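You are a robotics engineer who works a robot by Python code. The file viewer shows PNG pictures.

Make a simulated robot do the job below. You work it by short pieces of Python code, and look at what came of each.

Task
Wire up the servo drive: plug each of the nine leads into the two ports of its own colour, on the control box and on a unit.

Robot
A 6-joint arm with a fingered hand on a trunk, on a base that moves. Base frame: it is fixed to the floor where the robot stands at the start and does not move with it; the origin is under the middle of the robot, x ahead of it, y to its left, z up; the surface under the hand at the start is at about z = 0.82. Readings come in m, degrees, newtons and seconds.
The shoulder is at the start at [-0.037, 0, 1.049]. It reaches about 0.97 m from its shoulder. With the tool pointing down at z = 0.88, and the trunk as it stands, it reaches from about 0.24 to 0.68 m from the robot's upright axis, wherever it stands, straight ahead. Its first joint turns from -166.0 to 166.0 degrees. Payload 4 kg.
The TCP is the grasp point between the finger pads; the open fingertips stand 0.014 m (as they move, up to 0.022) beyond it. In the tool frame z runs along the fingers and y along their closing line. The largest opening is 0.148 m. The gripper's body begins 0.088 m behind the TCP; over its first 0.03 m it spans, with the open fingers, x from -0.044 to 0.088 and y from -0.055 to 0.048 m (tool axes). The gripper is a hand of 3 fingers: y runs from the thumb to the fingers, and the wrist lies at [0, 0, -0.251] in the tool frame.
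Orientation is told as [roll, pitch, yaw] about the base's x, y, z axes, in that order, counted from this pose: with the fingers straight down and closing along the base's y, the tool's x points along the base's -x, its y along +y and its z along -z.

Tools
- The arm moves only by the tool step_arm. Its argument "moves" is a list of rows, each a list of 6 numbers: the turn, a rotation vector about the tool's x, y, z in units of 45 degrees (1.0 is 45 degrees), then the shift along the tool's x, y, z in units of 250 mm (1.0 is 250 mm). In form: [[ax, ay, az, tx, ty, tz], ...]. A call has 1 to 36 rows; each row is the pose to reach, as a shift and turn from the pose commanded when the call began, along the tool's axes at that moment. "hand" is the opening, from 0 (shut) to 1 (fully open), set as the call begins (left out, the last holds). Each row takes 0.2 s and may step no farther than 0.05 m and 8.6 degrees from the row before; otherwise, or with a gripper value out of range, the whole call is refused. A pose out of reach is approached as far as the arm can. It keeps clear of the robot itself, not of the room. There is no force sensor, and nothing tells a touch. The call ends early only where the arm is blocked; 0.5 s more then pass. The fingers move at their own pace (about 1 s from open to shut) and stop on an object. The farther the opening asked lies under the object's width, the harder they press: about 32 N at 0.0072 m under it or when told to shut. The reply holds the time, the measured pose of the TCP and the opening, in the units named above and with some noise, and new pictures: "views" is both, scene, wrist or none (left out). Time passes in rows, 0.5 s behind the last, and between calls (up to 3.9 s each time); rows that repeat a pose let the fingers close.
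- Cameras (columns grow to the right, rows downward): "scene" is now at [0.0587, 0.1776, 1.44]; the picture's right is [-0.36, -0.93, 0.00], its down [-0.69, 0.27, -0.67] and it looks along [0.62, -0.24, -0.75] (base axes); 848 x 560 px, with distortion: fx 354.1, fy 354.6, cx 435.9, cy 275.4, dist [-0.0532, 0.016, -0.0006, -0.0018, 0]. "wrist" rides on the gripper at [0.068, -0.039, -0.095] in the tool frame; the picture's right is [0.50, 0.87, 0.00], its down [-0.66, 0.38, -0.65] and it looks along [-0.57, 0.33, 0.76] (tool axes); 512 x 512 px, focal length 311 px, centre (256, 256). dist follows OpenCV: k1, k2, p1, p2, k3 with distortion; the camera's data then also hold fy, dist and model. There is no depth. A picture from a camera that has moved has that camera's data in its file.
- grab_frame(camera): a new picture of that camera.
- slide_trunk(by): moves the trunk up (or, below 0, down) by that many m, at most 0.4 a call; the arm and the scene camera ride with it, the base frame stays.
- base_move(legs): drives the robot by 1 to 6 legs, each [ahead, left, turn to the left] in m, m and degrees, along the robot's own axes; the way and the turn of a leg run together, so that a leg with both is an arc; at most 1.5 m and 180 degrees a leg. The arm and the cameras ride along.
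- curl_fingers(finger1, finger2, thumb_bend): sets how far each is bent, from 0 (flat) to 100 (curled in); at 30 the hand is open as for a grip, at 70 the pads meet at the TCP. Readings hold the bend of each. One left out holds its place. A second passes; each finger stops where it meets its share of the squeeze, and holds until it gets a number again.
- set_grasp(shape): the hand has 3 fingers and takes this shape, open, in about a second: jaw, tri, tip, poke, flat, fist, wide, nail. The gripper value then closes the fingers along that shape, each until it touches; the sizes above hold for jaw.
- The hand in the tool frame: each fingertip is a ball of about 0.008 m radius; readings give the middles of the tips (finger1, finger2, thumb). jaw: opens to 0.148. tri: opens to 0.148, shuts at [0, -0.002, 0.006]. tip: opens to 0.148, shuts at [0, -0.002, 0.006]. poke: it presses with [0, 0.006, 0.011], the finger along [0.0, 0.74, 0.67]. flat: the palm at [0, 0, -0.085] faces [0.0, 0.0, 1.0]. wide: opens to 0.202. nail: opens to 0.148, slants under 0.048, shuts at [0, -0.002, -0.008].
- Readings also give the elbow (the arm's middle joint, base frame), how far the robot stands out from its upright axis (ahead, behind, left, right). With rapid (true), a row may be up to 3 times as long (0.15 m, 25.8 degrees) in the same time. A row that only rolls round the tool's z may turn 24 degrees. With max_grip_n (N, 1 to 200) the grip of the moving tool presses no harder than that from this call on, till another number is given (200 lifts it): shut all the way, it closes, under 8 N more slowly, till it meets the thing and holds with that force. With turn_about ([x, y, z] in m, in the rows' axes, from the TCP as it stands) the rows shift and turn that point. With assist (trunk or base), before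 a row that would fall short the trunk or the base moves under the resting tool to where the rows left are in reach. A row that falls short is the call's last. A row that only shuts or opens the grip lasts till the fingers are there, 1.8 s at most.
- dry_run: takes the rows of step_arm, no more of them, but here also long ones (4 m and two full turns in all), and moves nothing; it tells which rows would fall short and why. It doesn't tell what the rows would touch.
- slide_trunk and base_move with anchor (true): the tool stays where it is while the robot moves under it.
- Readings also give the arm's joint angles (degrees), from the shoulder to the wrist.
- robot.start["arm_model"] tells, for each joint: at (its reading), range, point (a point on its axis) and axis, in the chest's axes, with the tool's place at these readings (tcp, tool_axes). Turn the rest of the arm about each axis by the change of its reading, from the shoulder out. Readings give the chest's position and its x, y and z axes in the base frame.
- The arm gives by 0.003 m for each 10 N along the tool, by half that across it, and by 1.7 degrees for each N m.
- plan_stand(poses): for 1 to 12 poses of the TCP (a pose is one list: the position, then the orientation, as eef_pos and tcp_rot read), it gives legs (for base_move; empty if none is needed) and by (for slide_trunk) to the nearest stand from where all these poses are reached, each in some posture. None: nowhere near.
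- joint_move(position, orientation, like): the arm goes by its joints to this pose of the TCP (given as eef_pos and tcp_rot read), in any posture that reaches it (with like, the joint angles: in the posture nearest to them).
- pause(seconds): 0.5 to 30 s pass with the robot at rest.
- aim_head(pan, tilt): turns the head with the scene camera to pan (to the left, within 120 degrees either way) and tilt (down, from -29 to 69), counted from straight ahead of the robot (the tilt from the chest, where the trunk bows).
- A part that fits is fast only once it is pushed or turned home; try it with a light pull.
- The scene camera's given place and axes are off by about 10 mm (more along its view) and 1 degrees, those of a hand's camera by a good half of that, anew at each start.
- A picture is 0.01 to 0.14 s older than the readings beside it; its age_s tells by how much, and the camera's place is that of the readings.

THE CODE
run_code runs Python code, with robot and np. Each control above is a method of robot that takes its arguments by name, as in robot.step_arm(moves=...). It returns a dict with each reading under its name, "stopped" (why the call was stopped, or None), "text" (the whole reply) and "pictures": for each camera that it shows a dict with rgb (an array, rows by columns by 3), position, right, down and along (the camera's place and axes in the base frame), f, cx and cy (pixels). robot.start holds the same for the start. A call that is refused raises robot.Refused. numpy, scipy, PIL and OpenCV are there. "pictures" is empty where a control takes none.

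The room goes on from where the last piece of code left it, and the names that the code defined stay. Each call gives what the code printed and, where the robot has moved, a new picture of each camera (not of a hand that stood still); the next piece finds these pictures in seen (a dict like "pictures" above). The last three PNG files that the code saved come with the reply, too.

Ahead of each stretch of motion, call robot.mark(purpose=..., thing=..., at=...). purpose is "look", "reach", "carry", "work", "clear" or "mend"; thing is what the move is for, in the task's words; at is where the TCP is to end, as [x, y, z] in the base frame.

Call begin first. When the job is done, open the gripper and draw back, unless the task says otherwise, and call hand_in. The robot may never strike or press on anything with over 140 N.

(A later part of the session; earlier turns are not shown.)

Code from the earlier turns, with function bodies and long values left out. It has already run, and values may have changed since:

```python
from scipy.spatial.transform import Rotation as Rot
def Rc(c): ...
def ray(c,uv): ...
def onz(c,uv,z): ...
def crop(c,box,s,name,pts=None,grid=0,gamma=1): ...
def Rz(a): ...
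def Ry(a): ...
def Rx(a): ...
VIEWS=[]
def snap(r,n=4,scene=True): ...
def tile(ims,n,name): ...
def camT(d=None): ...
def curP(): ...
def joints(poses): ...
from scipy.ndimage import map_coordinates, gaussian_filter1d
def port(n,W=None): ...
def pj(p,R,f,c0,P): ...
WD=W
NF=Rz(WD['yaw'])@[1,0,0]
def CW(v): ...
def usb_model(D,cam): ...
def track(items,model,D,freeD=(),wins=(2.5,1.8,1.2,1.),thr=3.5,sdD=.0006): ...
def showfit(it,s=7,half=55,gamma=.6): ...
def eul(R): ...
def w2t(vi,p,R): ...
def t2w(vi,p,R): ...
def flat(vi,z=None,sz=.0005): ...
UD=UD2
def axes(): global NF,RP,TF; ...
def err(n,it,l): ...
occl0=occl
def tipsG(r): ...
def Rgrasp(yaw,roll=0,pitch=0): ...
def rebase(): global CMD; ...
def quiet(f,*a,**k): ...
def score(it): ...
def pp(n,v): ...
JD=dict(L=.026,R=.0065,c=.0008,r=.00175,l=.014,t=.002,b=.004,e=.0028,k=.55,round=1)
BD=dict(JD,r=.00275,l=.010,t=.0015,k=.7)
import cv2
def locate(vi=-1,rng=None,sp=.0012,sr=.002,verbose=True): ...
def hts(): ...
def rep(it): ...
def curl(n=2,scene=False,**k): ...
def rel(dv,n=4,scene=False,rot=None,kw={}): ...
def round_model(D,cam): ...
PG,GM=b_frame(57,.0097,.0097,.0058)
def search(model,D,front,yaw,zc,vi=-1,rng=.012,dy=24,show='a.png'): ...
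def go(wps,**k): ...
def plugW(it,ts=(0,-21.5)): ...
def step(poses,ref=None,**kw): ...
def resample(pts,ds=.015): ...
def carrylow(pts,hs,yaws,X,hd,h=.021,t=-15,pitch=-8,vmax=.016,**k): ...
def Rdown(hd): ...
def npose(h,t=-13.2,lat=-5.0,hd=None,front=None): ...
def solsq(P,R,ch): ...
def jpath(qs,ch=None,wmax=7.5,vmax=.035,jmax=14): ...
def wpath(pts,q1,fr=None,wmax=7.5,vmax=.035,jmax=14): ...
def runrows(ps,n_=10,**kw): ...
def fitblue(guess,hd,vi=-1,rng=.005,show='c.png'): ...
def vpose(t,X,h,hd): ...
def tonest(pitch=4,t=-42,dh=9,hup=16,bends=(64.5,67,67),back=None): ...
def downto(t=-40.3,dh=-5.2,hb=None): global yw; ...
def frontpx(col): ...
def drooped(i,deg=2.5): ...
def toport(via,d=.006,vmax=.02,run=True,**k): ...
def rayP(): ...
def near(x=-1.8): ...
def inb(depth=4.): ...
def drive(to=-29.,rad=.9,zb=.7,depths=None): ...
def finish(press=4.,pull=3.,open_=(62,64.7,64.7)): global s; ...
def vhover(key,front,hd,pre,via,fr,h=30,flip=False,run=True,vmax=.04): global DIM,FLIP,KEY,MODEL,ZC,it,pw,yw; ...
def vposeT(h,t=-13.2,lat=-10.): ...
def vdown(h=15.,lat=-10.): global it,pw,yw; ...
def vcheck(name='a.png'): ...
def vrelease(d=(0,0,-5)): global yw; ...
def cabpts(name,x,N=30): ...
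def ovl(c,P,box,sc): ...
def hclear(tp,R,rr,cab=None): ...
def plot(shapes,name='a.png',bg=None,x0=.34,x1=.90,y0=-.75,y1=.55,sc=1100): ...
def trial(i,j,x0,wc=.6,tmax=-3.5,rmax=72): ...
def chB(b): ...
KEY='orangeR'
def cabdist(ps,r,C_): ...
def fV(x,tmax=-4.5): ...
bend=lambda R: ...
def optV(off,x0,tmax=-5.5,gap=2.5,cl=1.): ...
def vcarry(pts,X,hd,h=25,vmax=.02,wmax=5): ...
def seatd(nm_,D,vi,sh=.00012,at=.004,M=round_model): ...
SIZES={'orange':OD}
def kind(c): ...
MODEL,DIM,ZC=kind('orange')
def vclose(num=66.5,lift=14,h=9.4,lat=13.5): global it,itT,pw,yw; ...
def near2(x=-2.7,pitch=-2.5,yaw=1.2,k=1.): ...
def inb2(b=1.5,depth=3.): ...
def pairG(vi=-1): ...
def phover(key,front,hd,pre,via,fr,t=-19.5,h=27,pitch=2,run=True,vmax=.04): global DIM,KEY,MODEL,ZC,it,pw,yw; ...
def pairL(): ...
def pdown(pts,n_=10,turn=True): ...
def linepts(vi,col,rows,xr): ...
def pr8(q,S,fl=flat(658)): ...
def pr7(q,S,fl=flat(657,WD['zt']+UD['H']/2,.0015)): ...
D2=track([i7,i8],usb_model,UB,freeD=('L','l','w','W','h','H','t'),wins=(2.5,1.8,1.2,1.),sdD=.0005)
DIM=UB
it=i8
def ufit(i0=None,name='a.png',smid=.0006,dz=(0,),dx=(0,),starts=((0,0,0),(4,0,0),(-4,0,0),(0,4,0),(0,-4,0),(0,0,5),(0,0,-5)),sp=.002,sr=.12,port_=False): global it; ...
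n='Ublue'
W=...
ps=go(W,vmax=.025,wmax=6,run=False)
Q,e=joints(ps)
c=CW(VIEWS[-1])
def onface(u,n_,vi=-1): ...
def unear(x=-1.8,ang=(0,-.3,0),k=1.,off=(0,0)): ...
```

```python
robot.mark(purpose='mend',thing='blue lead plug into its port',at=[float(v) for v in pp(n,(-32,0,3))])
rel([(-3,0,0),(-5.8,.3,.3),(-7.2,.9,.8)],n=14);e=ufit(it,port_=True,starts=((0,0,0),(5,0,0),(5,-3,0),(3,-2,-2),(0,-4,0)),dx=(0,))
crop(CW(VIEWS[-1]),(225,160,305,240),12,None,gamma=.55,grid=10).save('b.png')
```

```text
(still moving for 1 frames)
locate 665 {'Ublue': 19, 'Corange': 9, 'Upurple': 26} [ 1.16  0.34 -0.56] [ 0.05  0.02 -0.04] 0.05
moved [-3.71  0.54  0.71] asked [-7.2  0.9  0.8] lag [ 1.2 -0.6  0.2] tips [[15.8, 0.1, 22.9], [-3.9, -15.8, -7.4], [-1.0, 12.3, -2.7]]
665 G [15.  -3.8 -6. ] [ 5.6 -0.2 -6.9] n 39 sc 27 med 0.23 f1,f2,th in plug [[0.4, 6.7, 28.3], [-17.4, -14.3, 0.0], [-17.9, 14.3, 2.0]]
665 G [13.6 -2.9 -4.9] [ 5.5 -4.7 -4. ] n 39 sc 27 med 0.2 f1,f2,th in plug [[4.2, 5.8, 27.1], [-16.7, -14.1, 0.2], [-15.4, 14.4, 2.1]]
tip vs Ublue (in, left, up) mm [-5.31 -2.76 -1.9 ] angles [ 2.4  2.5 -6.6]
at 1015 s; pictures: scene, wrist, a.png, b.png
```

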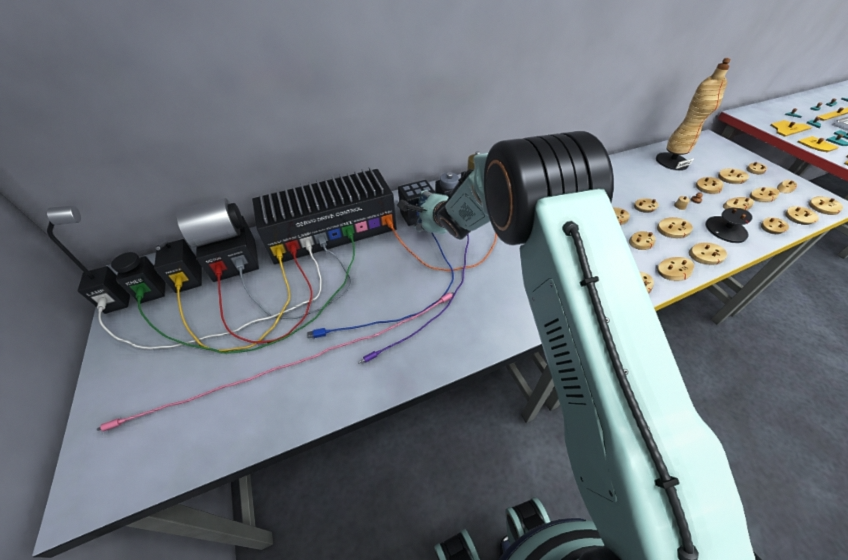

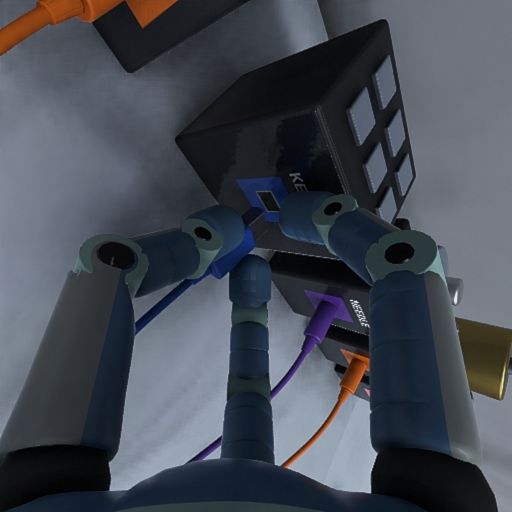

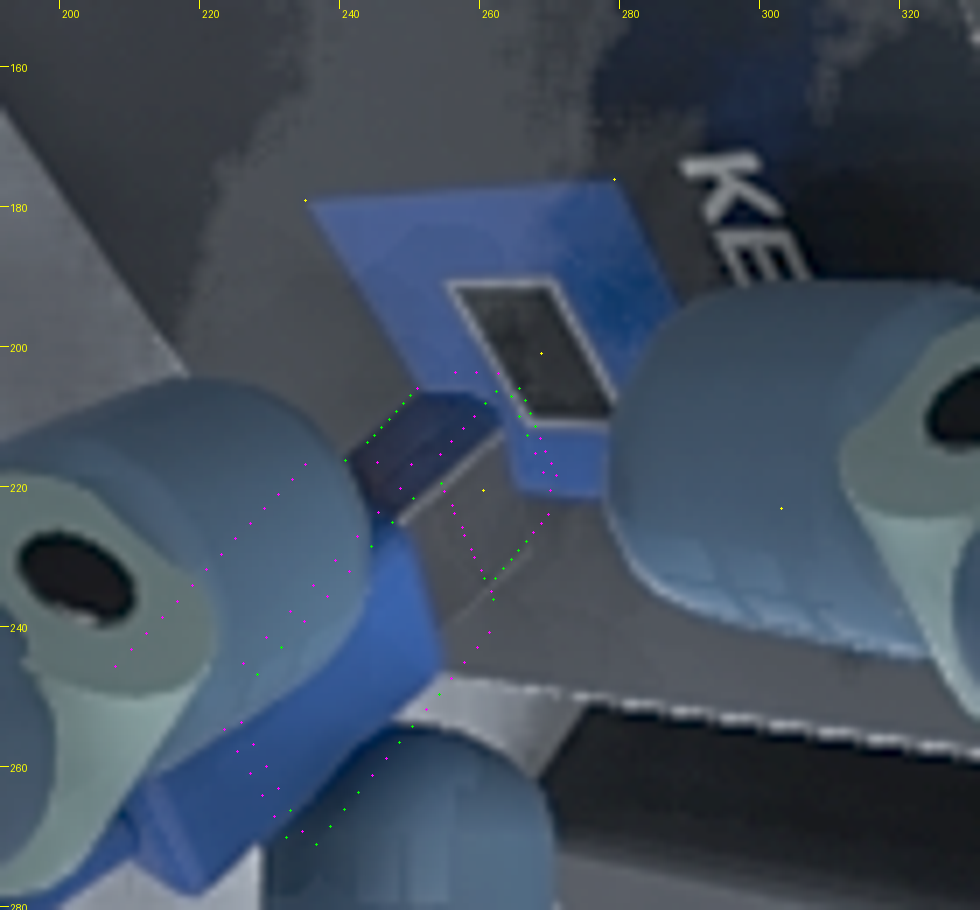

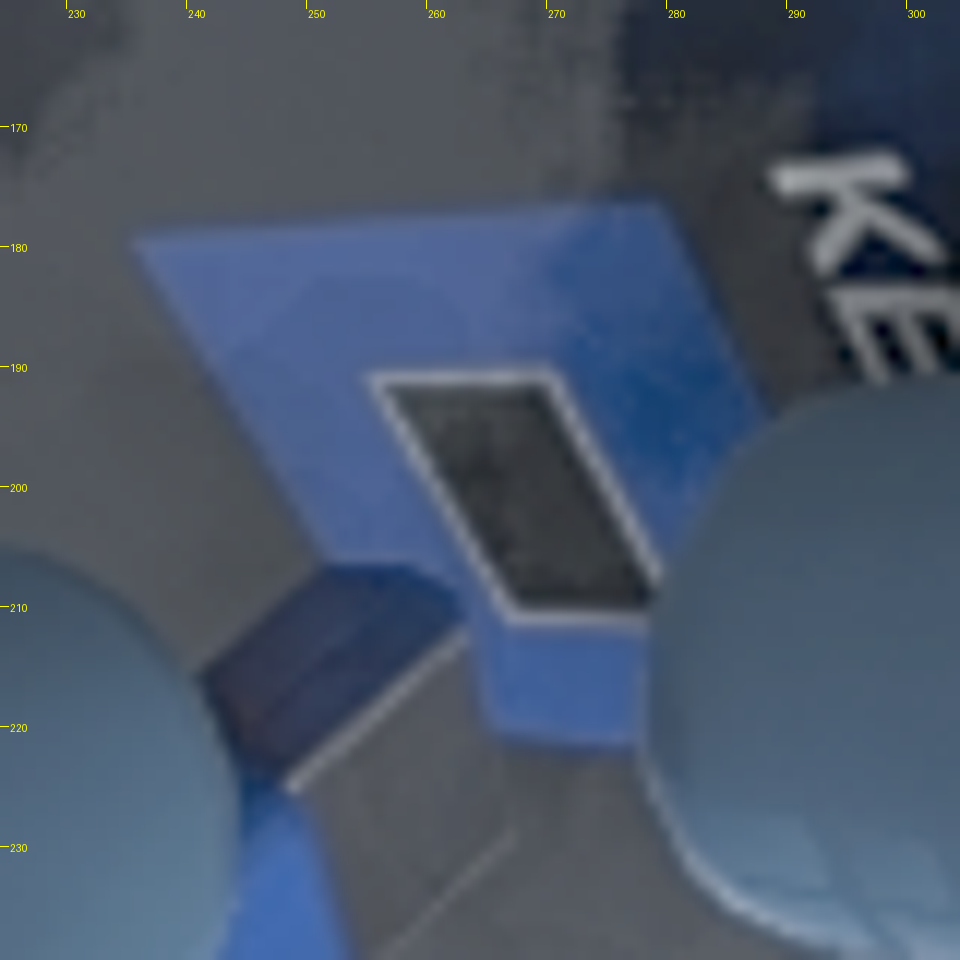

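```python
print(VIEWS[-1]['r']['bend'],VIEWS[-1]['r']['fingertips'])
def usearch(i0,rolls=(0,10,20,30,40),yaws=(-12,-6,0),pitches=(-10,-4,2),top=8,name='a.png',rng=5):
    global it
    vi=len(VIEWS)-1;img=cv2.GaussianBlur(255*(VIEWS[vi]['w']['rgb']/255.)**.7,(0,0),1.);ct=camT();o=ct['position'];RC=Rc(ct);C=[]
    m=np.array(VIEWS[vi]['r']['fingertips'])[1:].mean(0)
    sm=lambda X:np.stack([map_coordinates(img[...,j],[X[...,1],X[...,0]],order=1,mode='nearest') for j in range(3)],-1)
    dd=np.array([(a,0,z) for a in np.arange(-rng,rng+.1,1.) for z in np.arange(-rng,rng+.1,1.)])/1000@GM
    for r_ in rolls:
     for y_ in yaws:
      for p_ in pitches:
        R=GM.T@Rz(y_)@Ry(p_)@Rx(r_);p=m+R[:,0]*.016-GM[2]*.002;P,T=MODEL(DIM,R.T@(o-p));P=p+P@R.T;T=T@R.T
        u=pj(o,RC,ct['f'],256.,P);t=pj(o,RC,ct['f'],256.,P+T*1e-4)-u;t/=np.linalg.norm(t,axis=1)[:,None];nn=np.c_[t[:,1],-t[:,0]]
        A=(P[None]+dd[:,None]).reshape(-1,3);U=pj(o,RC,ct['f'],256.,A);ok=~occl0(A,VIEWS[vi]['r'],.001);N=np.tile(nn,(len(dd),1));Tt=np.tile(t,(len(dd),1))
        e=np.linalg.norm(sm(U+N*1.6)-sm(U-N*1.6),axis=1)-.7*np.linalg.norm(sm(U+Tt*1.6)-sm(U-Tt*1.6),axis=1)
        sc=(np.clip(e,0,20)*ok).reshape(len(dd),-1).sum(1)/20;j=np.argmax(sc);C.append((sc[j],len(C),p+dd[j],R))
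    C.sort(reverse=True);B=[]
    for _,_,p,R in C[:top]:
        def pr(q,S,p=p,R=R): return np.r_[(q-p)/.003,Rot.from_matrix(R.T@S).as_rotvec()/.2,((m-q)@S)[1]/.0015]
        i=dict(vi=vi,p=p,R=R,prior=pr);track([i],MODEL,DIM,wins=(2.5,1.5,1));i['sc']=score(i);B.append(i)
    B.sort(key=lambda b:-b['sc'])
    for b in B[:4]: rep(b)
    it=B[0];showfit(it,s=9,half=55,gamma=.55).save(name)
usearch(it,rolls=(-45,-35,-25,-15,-5,5,15,25,35))
crop(CW(VIEWS[-1]),(170,180,300,310),8,None,gamma=.5,grid=10).save('b.png')
```

```text
[62.0, 63.0, 67.0] [[0.0199, 0.0114, 0.0066], [-0.0193, 0.0071, 0.0065], [-0.0005, -0.0145, 0.0064]]
665 G [ 9.7 -1.4 -4.6] [18.5 -8.2 -8.3] n 76 sc 60 med 0.18 f1,f2,th in plug [[9.7, 10.6, 24.3], [-11.7, -15.7, 4.0], [-12.2, 12.6, -0.4]]
665 G [ 9.1 -1.2 -4.1] [19.1 -7.6 -6.7] n 74 sc 56 med 0.21 f1,f2,th in plug [[10.0, 10.5, 23.8], [-11.6, -15.7, 3.6], [-11.3, 12.6, -1.2]]
665 G [ 9.5 -1.3 -3.7] [ 18.2 -10.6  -3.9] n 66 sc 48 med 0.22 f1,f2,th in plug [[11.0, 9.5, 23.2], [-12.8, -15.1, 3.5], [-11.0, 13.1, -1.1]]
665 G [10.4 -2.7 -6. ] [21.9 -6.1 -4.6] n 64 sc 44 med 0.31 f1,f2,th in plug [[8.2, 13.5, 24.9], [-13.3, -13.2, 5.3], [-12.2, 14.7, -1.0]]
at 1015 s; pictures: a.png, b.png
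```

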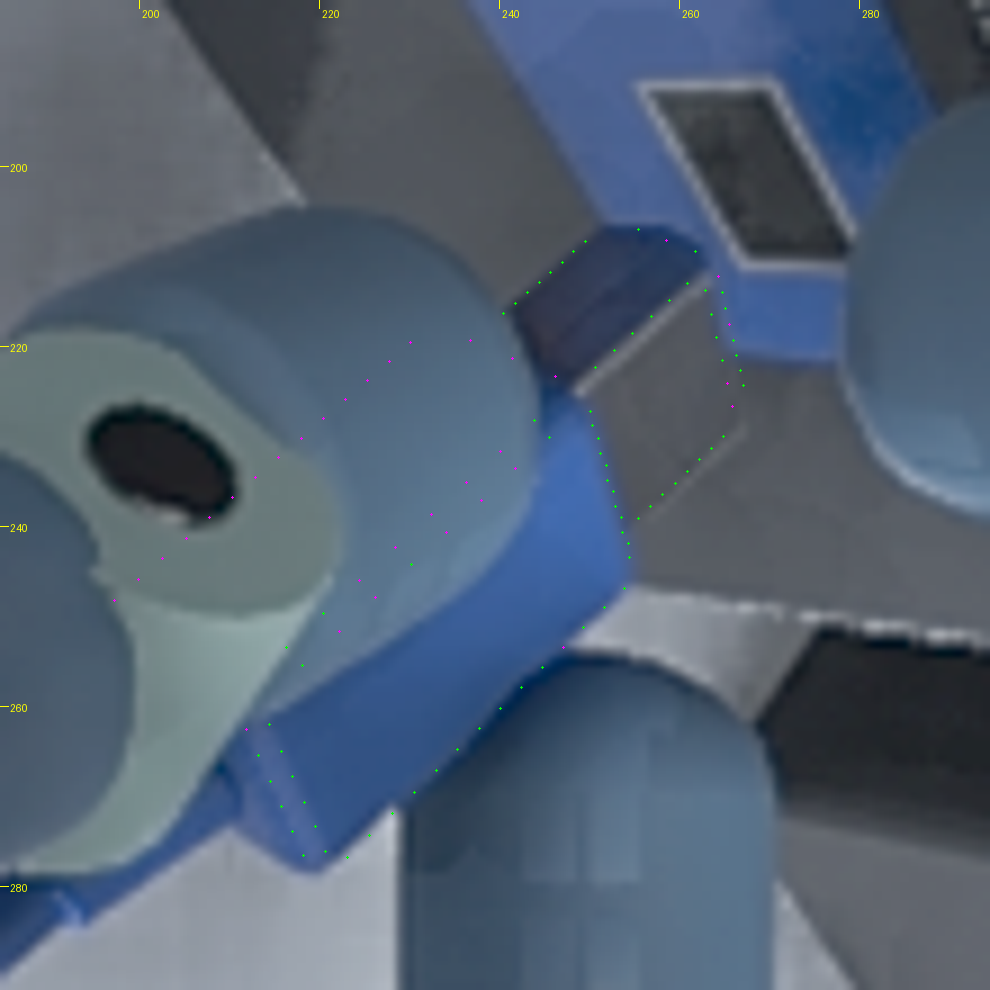

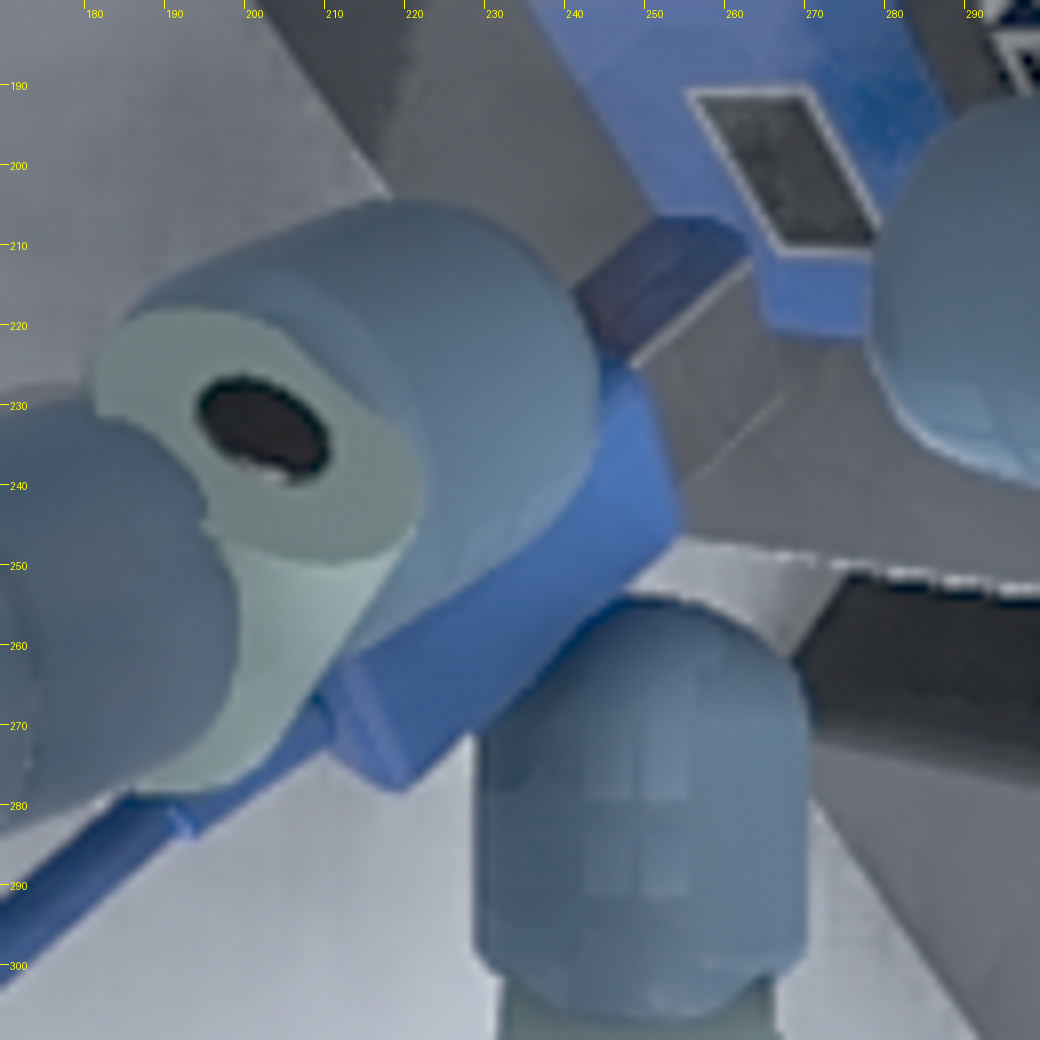

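```python
rebase();P,R=curP();g=GM.T@np.array([-1.5,0,-2.5])/1000
R1=Rgrasp(2.68+6,-1.5,-3);M1=np.array([.776,-.279,WD['zt']+.0118]);P1=M1-R1@g
robot.mark(purpose='mend',thing='blue lead plug',at=[float(x) for x in P1])
go([(P+RP@[-.016,0,-.006],R),(P1+[.001,0,.008],R1),(P1,R1)],vmax=.012,wmax=5,n=8,scene=False,usecmd=False)
crop(CW(VIEWS[-1]),(170,170,310,310),7,None,gamma=.55,grid=20).save('a.png');print(hts())
```

```text
clearance mm: {'unit': (9.4, 'f1tip', 0), 'table': (-0.5, 'f2tip', 6)}
7 rows; q min [  8.  49.  81. -44. -23.  81.] max [ 11.  52.  85. -30. -15.  90.] err 0.0
locate 666 {'Ublue': 26} [ 1.2  -0.26  0.06] [ 0.02  0.02 -0.  ] 0.07
miss mm [0.3 0.3 5.7] deg [-0.6 -0.5 -0.1] lag [0.3 0.3 5.7] bend [62.0, 69.0, 67.0] tips [[15.8, 0.1, 22.9], [-0.3, -10.7, 1.2], [-0.3, 11.7, -2.1]]
[42.  21.5 17.4]
at 1017 s; pictures: scene, wrist, a.png
```

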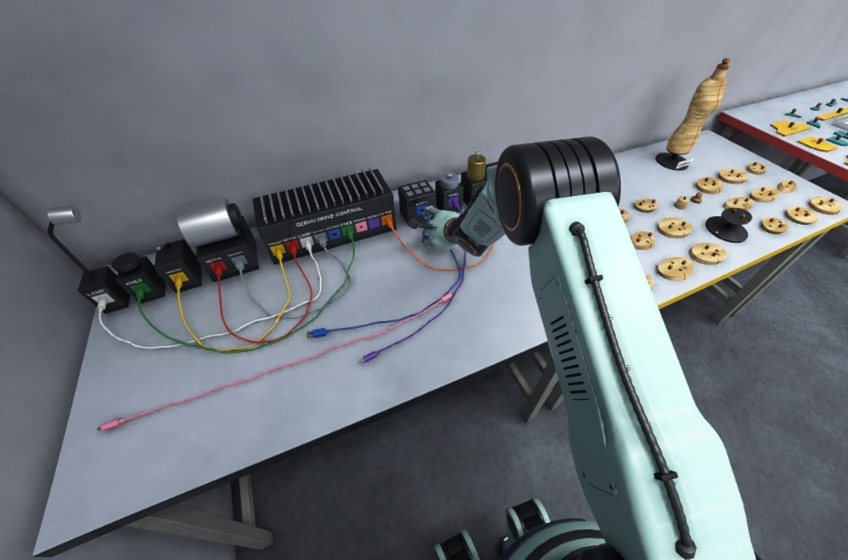

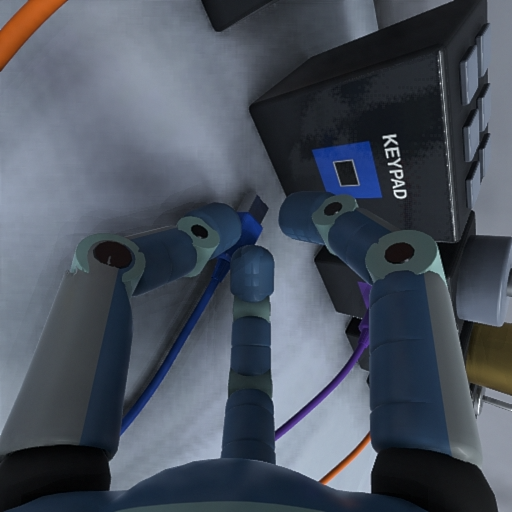

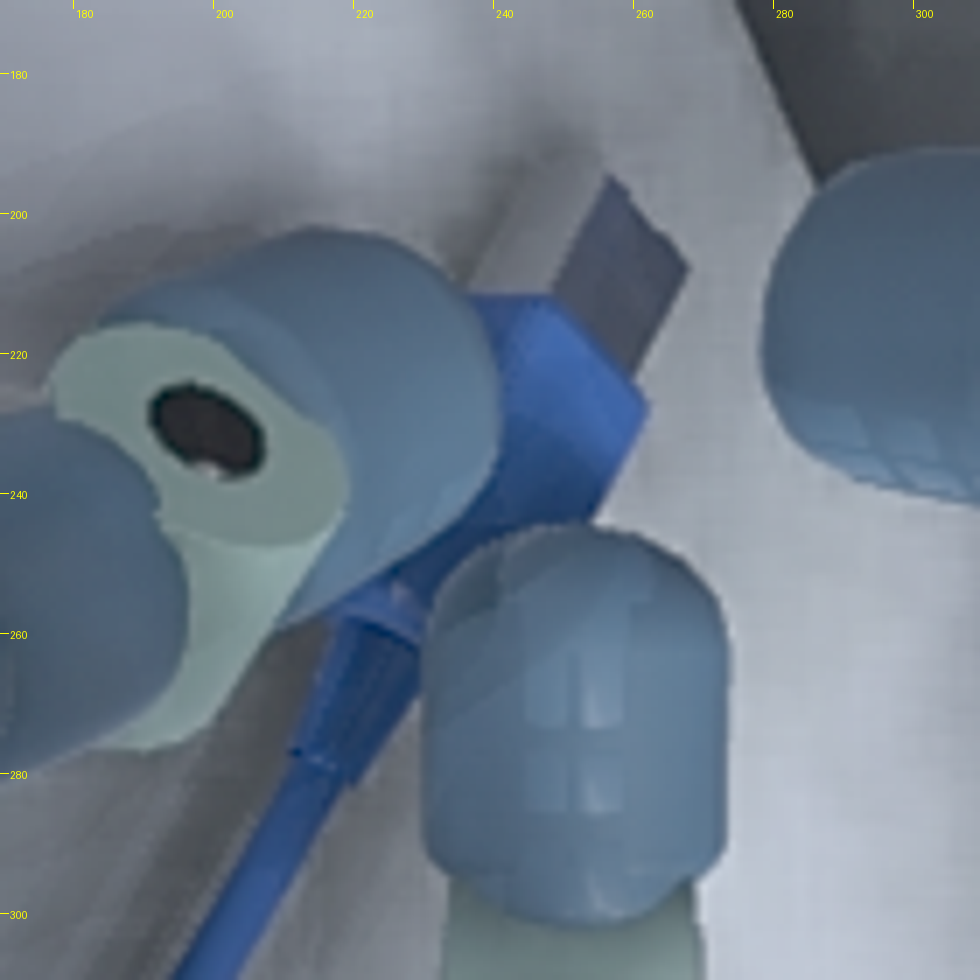

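```python
rel([(0,0,5),(0,0,8.5)],n=1)
curl(finger1=62,finger2=63.8,thumb_bend=64,n=12)
UB={k:v*1.017 for k,v in D2.items()};DIM=UB;ZC=UB['H']/2
def kind(c): return (usb_model,UB,UB['H']/2) if c=='blue' else (usb_model,UD,UD['H']/2) if c=='grey' else (round_model,SIZES.get(c,JD if c in('yellow','green','purple') else BD),SIZES[c]['R'] if c in SIZES else .0065)
c=CW(VIEWS[-2]);f=onz(c,(254,219),WD['zt']+.0119)
pw,yw,it=search(MODEL,DIM,f[:2],16,ZC,rng=.006,dy=16);rep(it);print(pairL().round(1))
```

```text
locate 667 {'Ublue': 20} [1.48 0.15 0.35] [0.03 0.03 0.  ] 0.11
moved [-2.28  0.07  3.61] asked [0.  0.  8.5] lag [-2.   0.5  0.8] tips [[15.8, 0.1, 22.9], [-2.4, -15.1, -5.7], [-0.3, 11.7, -2.1]]
locate 668 {'Ublue': 22} [1.54 0.05 0.13] [ 0.03  0.02 -0.  ] 0.12
bend [62.0, 59.0, 64.0] tips [[15.8, 0.1, 22.9], [-5.3, -20.6, -12.3], [-2.5, 16.7, -4.4]] lag [-1.5  0.7  0.2]
found [ 0.8014 -0.2758  0.8269] 18.7 off guess [2.4 5.7] 2.7 scores [59, 59, 59, 58, 59] med 0.28
668 G [ 26.2  -1.  -15.7] [ 1.4 -3.1  9.9] n 82 sc 59 med 0.28 f1,f2,th in plug [[-7.9, 3.8, 39.0], [-34.1, -13.8, 5.6], [-24.6, 22.7, 12.1]]
[[ -7.8   3.7  44.9]
 [-34.1 -13.8  11.6]
 [-24.6  22.6  18.1]]
at 1020 s; pictures: scene, wrist, a.png
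```

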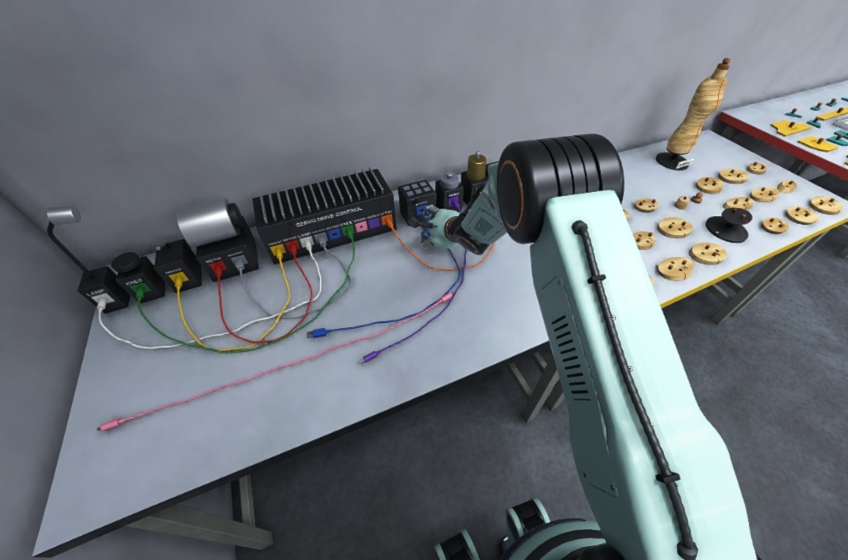

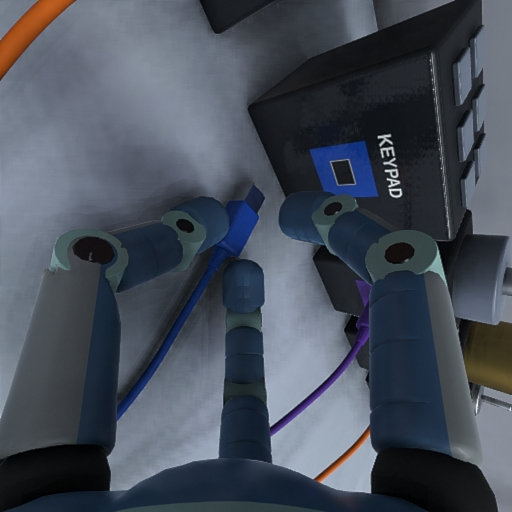

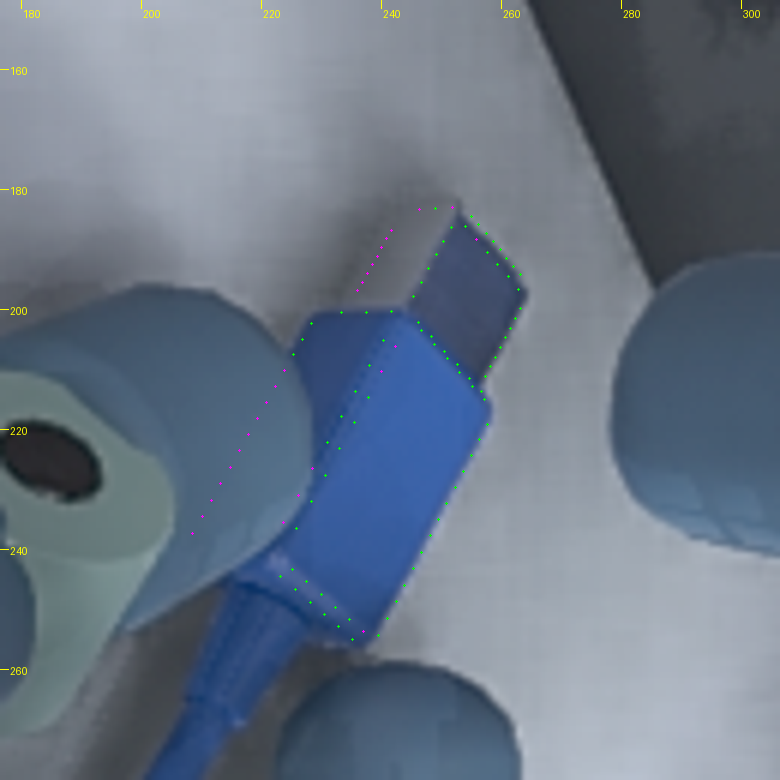

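```python
print(VIEWS[-1]['r'])
r=robot.pause(seconds=.5);print(r['text']);snap(r,6,False);print(tipsG(r).tolist())
tile([crop(CW(VIEWS[v]),(180,170,330,480),3,None,gamma=.55,grid=50) for v in (658,666,667,668,669)],5,'a.png')
```

```text
{'stopped': None, 'clock': 1019.8, 'eef_pos': [0.7731, -0.2777, 0.8508], 'tcp_rot': [36.3, 43.0, -125.7], 'finger_gap': 0.0211, 'shape': 'fingers', 'bend': [62.0, 59.0, 64.0], 'fingertips': [[0.0199, 0.0114, 0.0066], [-0.0259, 0.0088, 0.008], [-0.0003, -0.0194, 0.0061]], 'joint angles': [10.4, 50.5, 0.0, 85.2, -42.6, -22.9, 88.5], 'elbow': [0.3465, -0.2586, 1.255], 'trunk travel left (down, up)': [-0.25, 0.067], 'robot x, y, heading': [0.0409, -0.1998, -0.3], 'stands out': [0.763, 0.293, 0.356, 0.26], 'chest position': [-0.0197, -0.1985, 1.1026], 'chest axes': [[0.988, -0.0026, -0.1543], [0.0026, 1.0, 0.0], [0.1543, -0.0004, 0.988]], 'head pan, tilt': [-21.4, 48.2]}
clock: 1020.6
eef_pos: [0.7733, -0.2775, 0.8511]
tcp_rot: [36.2, 43.1, -125.6]
finger_gap: 0.0211
shape: fingers
bend: [62.0, 63.0, 64.0]
fingertips: [[0.0199, 0.0114, 0.0066], [-0.0187, 0.0101, 0.0059], [-0.0003, -0.0194, 0.0061]]
joint angles: [10.4, 50.5, 0.0, 85.2, -42.7, -22.9, 88.7]
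elbow: [0.3465, -0.2586, 1.255]
trunk travel left (down, up): [-0.25, 0.067]
robot x, y, heading: [0.0409, -0.1997, -0.3]
stands out: [0.763, 0.293, 0.356, 0.26]
chest position: [-0.0198, -0.1985, 1.1026]
chest axes: [[0.988, -0.0026, -0.1542], [0.0026, 1.0, 0.0], [0.1542, -0.0004, 0.988]]
head pan, tilt: [-21.4, 48.2]
[[15.8, 0.1, 22.9], [-3.3, -18.1, -5.3], [-2.5, 16.7, -4.4]]
at 1021 s; pictures: scene, wrist
```

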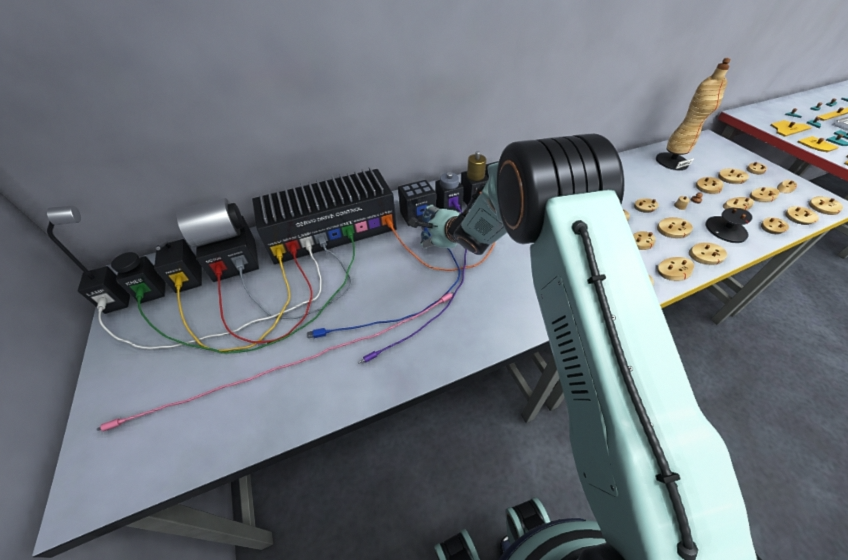

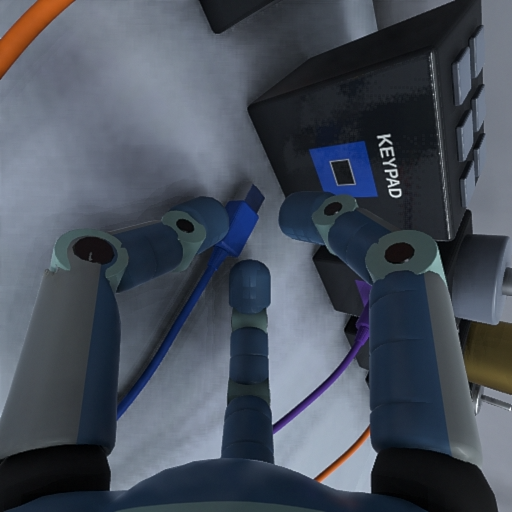

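```python
for k in range(2):
    r=robot.pause(seconds=.5);snap(r,2,False);print(r['clock'],r['bend'],r['fingertips'][1],tipsG(r)[1])
tile([crop(CW(VIEWS[v]),(200,230,300,480),4,None,gamma=.55,grid=50) for v in (658,668,669,670,671)],5,'c.png')
```

```text
1021.1 [62.0, 63.0, 64.0] [-0.0187, 0.0101, 0.0059] [ -3.3 -18.1  -5.3]
1021.6 [62.0, 63.0, 64.0] [-0.0187, 0.0101, 0.0059] [ -3.3 -18.1  -5.3]
at 1022 s; pictures: scene, wrist, c.png
```

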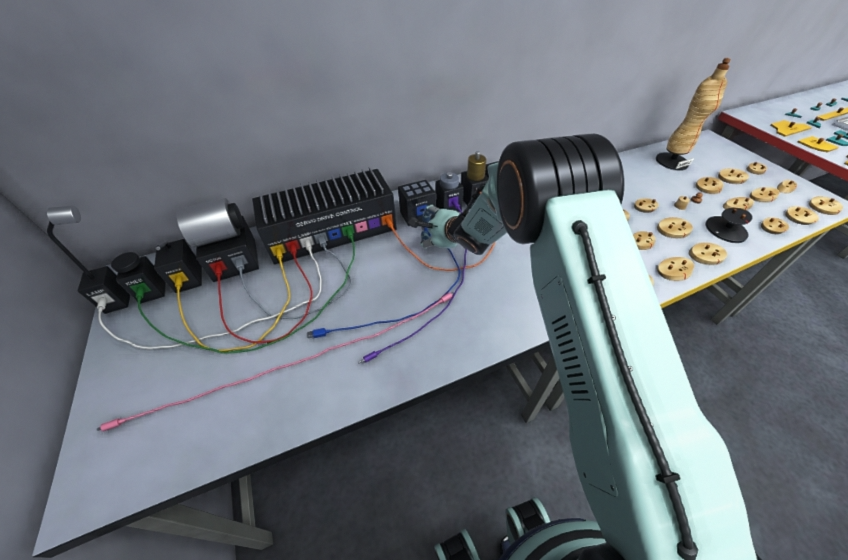

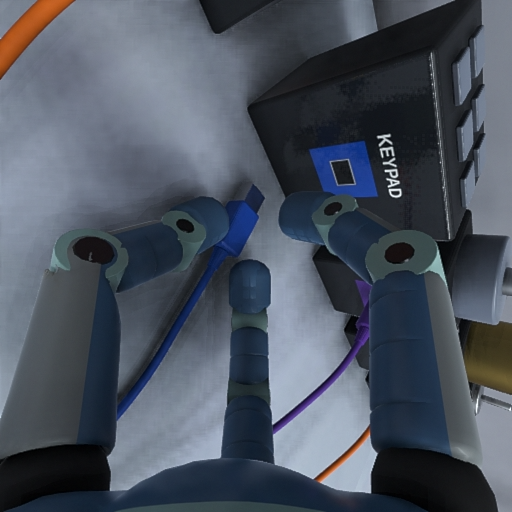

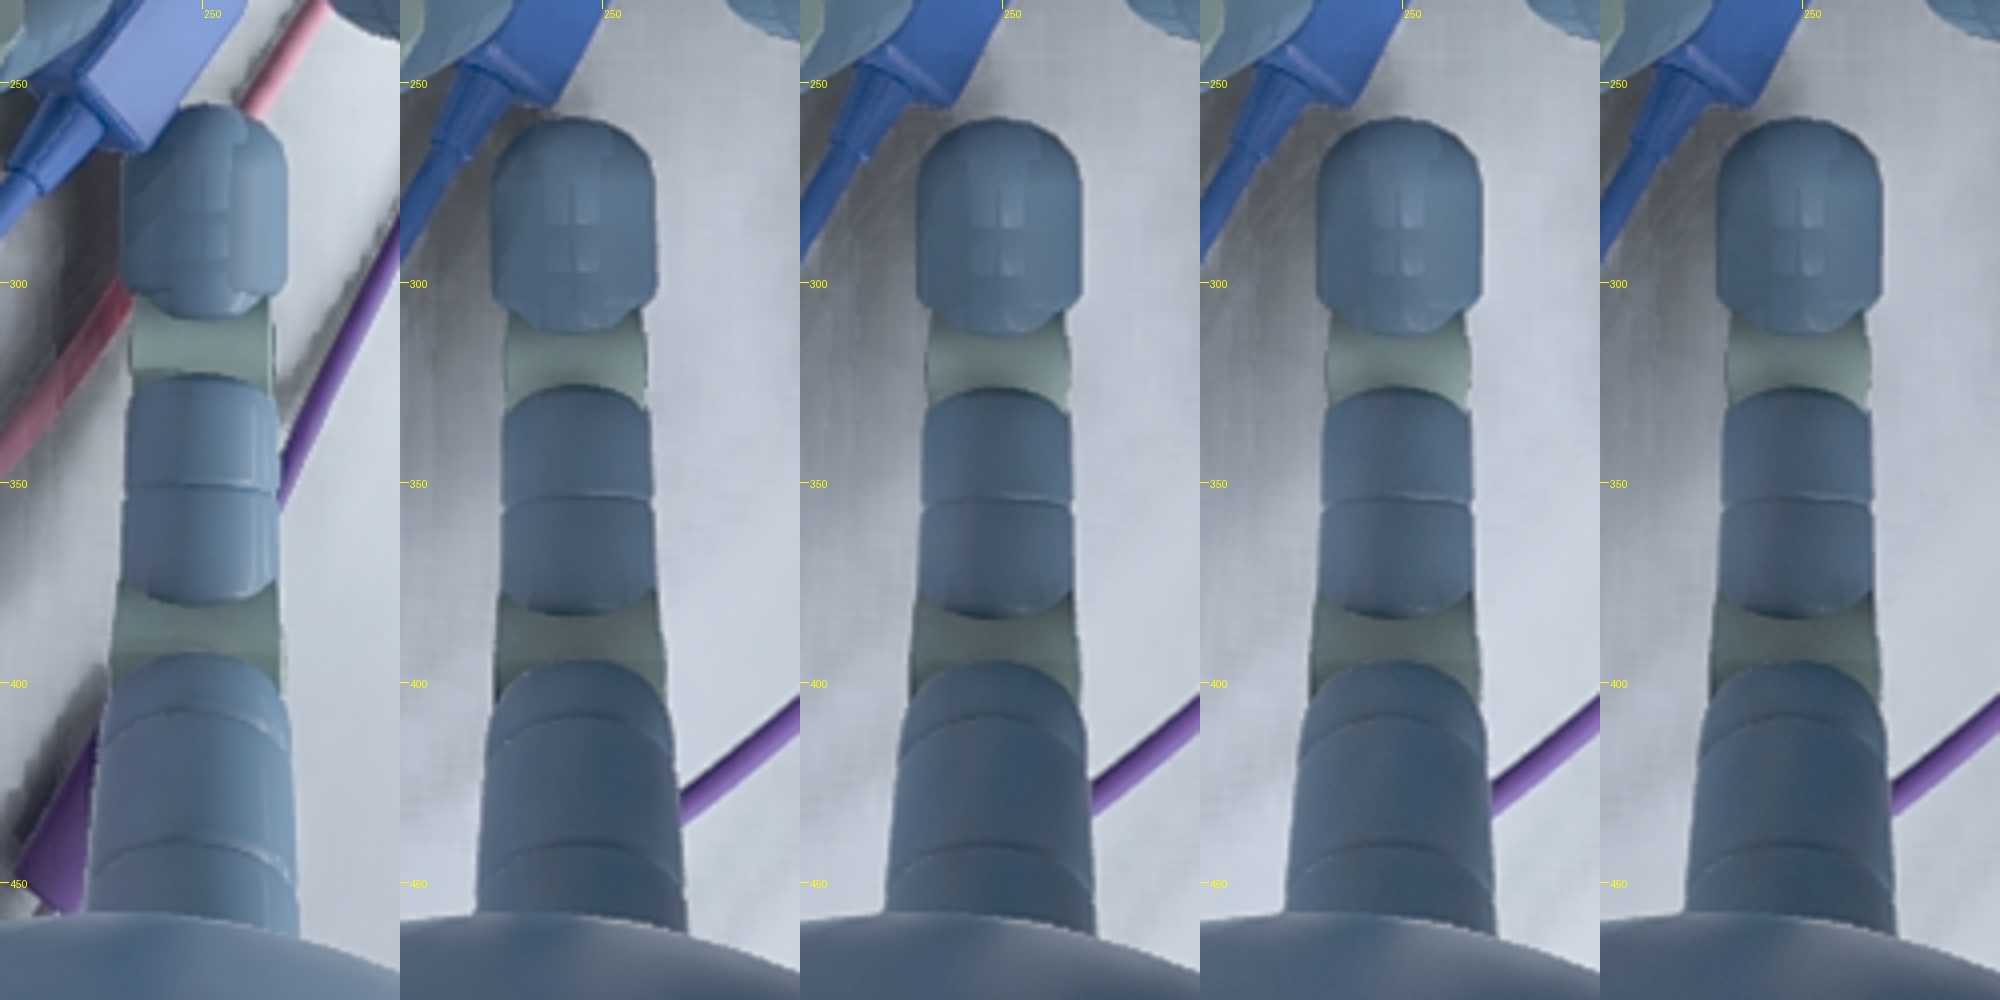

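```python
quiet(locate,669);quiet(locate,671)
D3=dict(UB);items=[]
for vi in (668,669,671):
    p,R=w2t(vi,pw,Rz(yw));items.append(dict(vi=vi,p=p,R=R))
for k in range(3):
    for i in items:
        fl=flat(i['vi'],WD['zt']+D3['H']/2,.0002);i['prior']=lambda q,S,fl=fl:fl(q,S)*2
    D3=track(items,usb_model,D3,freeD=('L','l','w','W','h','H','t','c'),wins=(2.5,1.8,1.2,1.) if k==0 else (1.5,1.),sdD=.0005)
    print({k:round(float(v)*1000,2) for k,v in D3.items()},[round(score(i)) for i in items])
for i in items: plugW(i,(0,))
DIM=D3;showfit(items[-1],s=10,half=48,gamma=.55).save('a.png')
```

```text
{'L': 24.74, 'W': 13.86, 'H': 11.41, 'c': 0.04, 'l': 12.26, 'w': 11.29, 'h': 8.51, 't': 0.39, 'u': 0.33} [84, 79, 81]
{'L': 24.75, 'W': 13.85, 'H': 11.36, 'c': 0.0, 'l': 12.23, 'w': 11.29, 'h': 8.63, 't': 0.28, 'u': 0.33} [84, 81, 82]
{'L': 24.75, 'W': 13.85, 'H': 11.35, 'c': 0.0, 'l': 12.22, 'w': 11.29, 'h': 8.65, 't': 0.27, 'u': 0.33} [84, 81, 82]
axis [[800.9, -275.7, 5.7]] [-0.1 -0.1 19.3] tips h [44.9 18.4 18.1]
axis [[801.0, -275.7, 5.7]] [ 0.  -0.1 19.4] tips h [44.9 18.4 18.1]
axis [[801.0, -275.8, 5.7]] [ 0.  -0.  19.3] tips h [44.9 18.4 18.1]
at 1022 s; pictures: a.png
```

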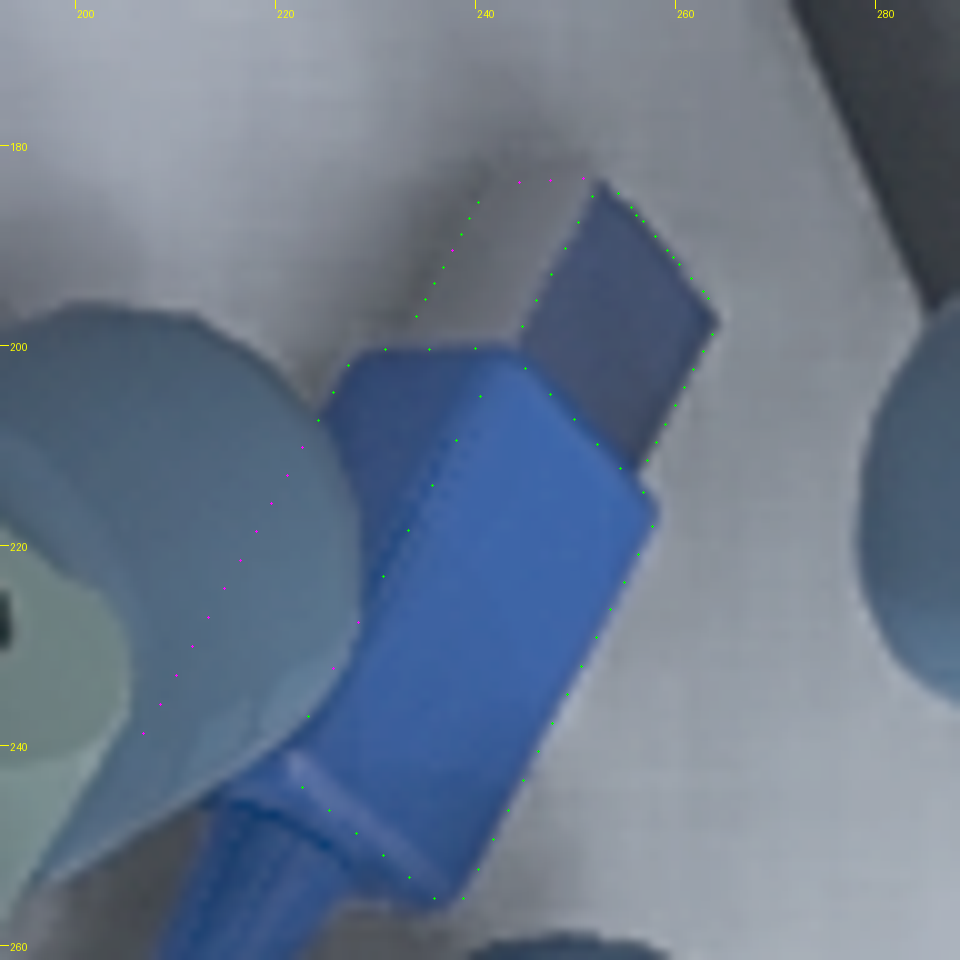

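```python
D3=dict(UB,h=.0080,w=.0113,t=.001,c=.0007)
for i in items: i['p'],i['R']=w2t(i['vi'],pw,Rz(yw))
for k in range(3):
    for i in items:
        fl=flat(i['vi'],WD['zt']+D3['H']/2,.0002);i['prior']=lambda q,S,fl=fl:fl(q,S)*2
    D3=track(items,usb_model,D3,freeD=('L','l','w','W','h','H'),wins=(2.5,1.8,1.2,1.) if k==0 else (1.5,1.),sdD=.0004)
print({k:round(float(v)*1000,2) for k,v in D3.items()},[round(score(i)) for i in items]);plugW(items[-1],(0,))
DIM=D3;showfit(items[-1],s=10,half=48,gamma=.55).save('a.png')
for vi,Gp,Ga in ((661,(17.4,-1.5,-2.5),(3,-3,-1.6)),(662,(17.8,-1.5,-2.4),(2.8,-3.4,-.9)),(663,(17.4,-1.3,-2.4),(2.7,-3.8,-.1)),(664,(14.8,-1.6,-3.9),(5.1,-1.4,-6.1))):
  for dd in (0,1.5,3):
    p=PG+GM.T@np.array(Gp)/1000;u=p-camT()['position'];p=p+u/np.linalg.norm(u)*dd/1000;R=GM.T@Rz(Ga[2])@Ry(Ga[1])@Rx(Ga[0])
    i=dict(vi=vi,p=p,R=R,prior=lambda q,S,p=p,R=R:np.r_[(q-p)/.004,Rot.from_matrix(R.T@S).as_rotvec()/.1]);track([i],usb_model,D3,wins=(2,1.3,1));rep(i)
  err('Ublue',i,D3['l'])
```

```text
{'L': 24.78, 'W': 15.02, 'H': 11.34, 'c': 0.7, 'l': 11.76, 'w': 11.29, 'h': 8.6, 't': 1.0, 'u': 0.33} [70, 70, 71]
axis [[801.5, -275.6, 5.7]] [-0.1  0.  19.1] tips h [44.9 18.4 18.1]
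661 G [19.7 -3.7 -5.5] [ 4.9 -4.8 -0. ] n 69 sc 51 med 0.33 f1,f2,th in plug [[-1.5, 6.3, 28.2], [-20.2, -10.6, 7.0], [-19.5, 15.7, 4.3]]
661 G [20.  -4.  -5.8] [ 4.9 -5.1  0.1] n 69 sc 51 med 0.35 f1,f2,th in plug [[-1.6, 6.5, 28.6], [-20.5, -10.3, 7.5], [-19.7, 16.0, 4.8]]
661 G [20.2 -4.1 -6. ] [ 4.8 -5.2  0.3] n 69 sc 51 med 0.33 f1,f2,th in plug [[-1.7, 6.7, 28.7], [-20.7, -10.1, 7.7], [-19.8, 16.2, 5.0]]
tip vs Ublue (in, left, up) mm [-230.05 -203.5    22.29] angles [  4.8  -2.2 -68.6]
662 G [19.  -2.4 -3.4] [ 0.5 -4.8 -2.4] n 65 sc 50 med 0.23 f1,f2,th in plug [[-1.0, 2.6, 26.5], [-19.2, -13.3, 4.1], [-19.5, 13.1, 3.4]]
662 G [19.5 -2.8 -4. ] [ 0.2 -5.5 -1.6] n 64 sc 49 med 0.25 f1,f2,th in plug [[-1.2, 2.9, 27.1], [-19.8, -12.6, 4.9], [-19.8, 13.8, 4.4]]
662 G [19.7 -3.  -4.2] [ 0.1 -5.7 -1.4] n 65 sc 49 med 0.27 f1,f2,th in plug [[-1.3, 3.0, 27.4], [-20.0, -12.4, 5.1], [-19.9, 14.0, 4.7]]
tip vs Ublue (in, left, up) mm [-8.49 -2.95 -0.47] angles [-2.1 -3.5  0.6]
663 G [17.9 -2.  -3.1] [-0.7 -4.1 -1.5] n 69 sc 56 med 0.23 f1,f2,th in plug [[-0.3, 1.7, 26.1], [-18.4, -13.5, 3.2], [-18.3, 13.0, 3.1]]
663 G [18.  -2.1 -3.2] [-0.7 -4.2 -1.4] n 69 sc 56 med 0.23 f1,f2,th in plug [[-0.4, 1.8, 26.2], [-18.5, -13.4, 3.3], [-18.4, 13.1, 3.2]]
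663 G [18.1 -2.1 -3.3] [-0.7 -4.3 -1.4] n 69 sc 56 med 0.22 f1,f2,th in plug [[-0.4, 1.8, 26.3], [-18.6, -13.3, 3.4], [-18.5, 13.2, 3.4]]
tip vs Ublue (in, left, up) mm [-1.75 -1.91 -1.72] angles [-3.7 -1.1 -0.8]
664 G [15.6 -2.3 -4.8] [ 2.5 -1.9 -7.2] n 77 sc 61 med 0.24 f1,f2,th in plug [[0.8, 3.6, 27.5], [-17.9, -13.0, 2.2], [-18.3, 13.2, 1.8]]
664 G [15.7 -2.4 -4.9] [ 2.5 -2.  -7.1] n 76 sc 60 med 0.24 f1,f2,th in plug [[0.8, 3.7, 27.7], [-18.1, -12.8, 2.3], [-18.4, 13.3, 2.0]]
664 G [16.6 -3.3 -6. ] [ 7.4 -3.3 -5.5] n 78 sc 60 med 0.21 f1,f2,th in plug [[0.5, 7.0, 28.2], [-19.3, -11.1, 4.8], [-18.9, 15.0, 2.2]]
tip vs Ublue (in, left, up) mm [-0.36 -2.48 -2.25] angles [ 4.3 -0.2 -5.1]
at 1022 s; pictures: a.png
```

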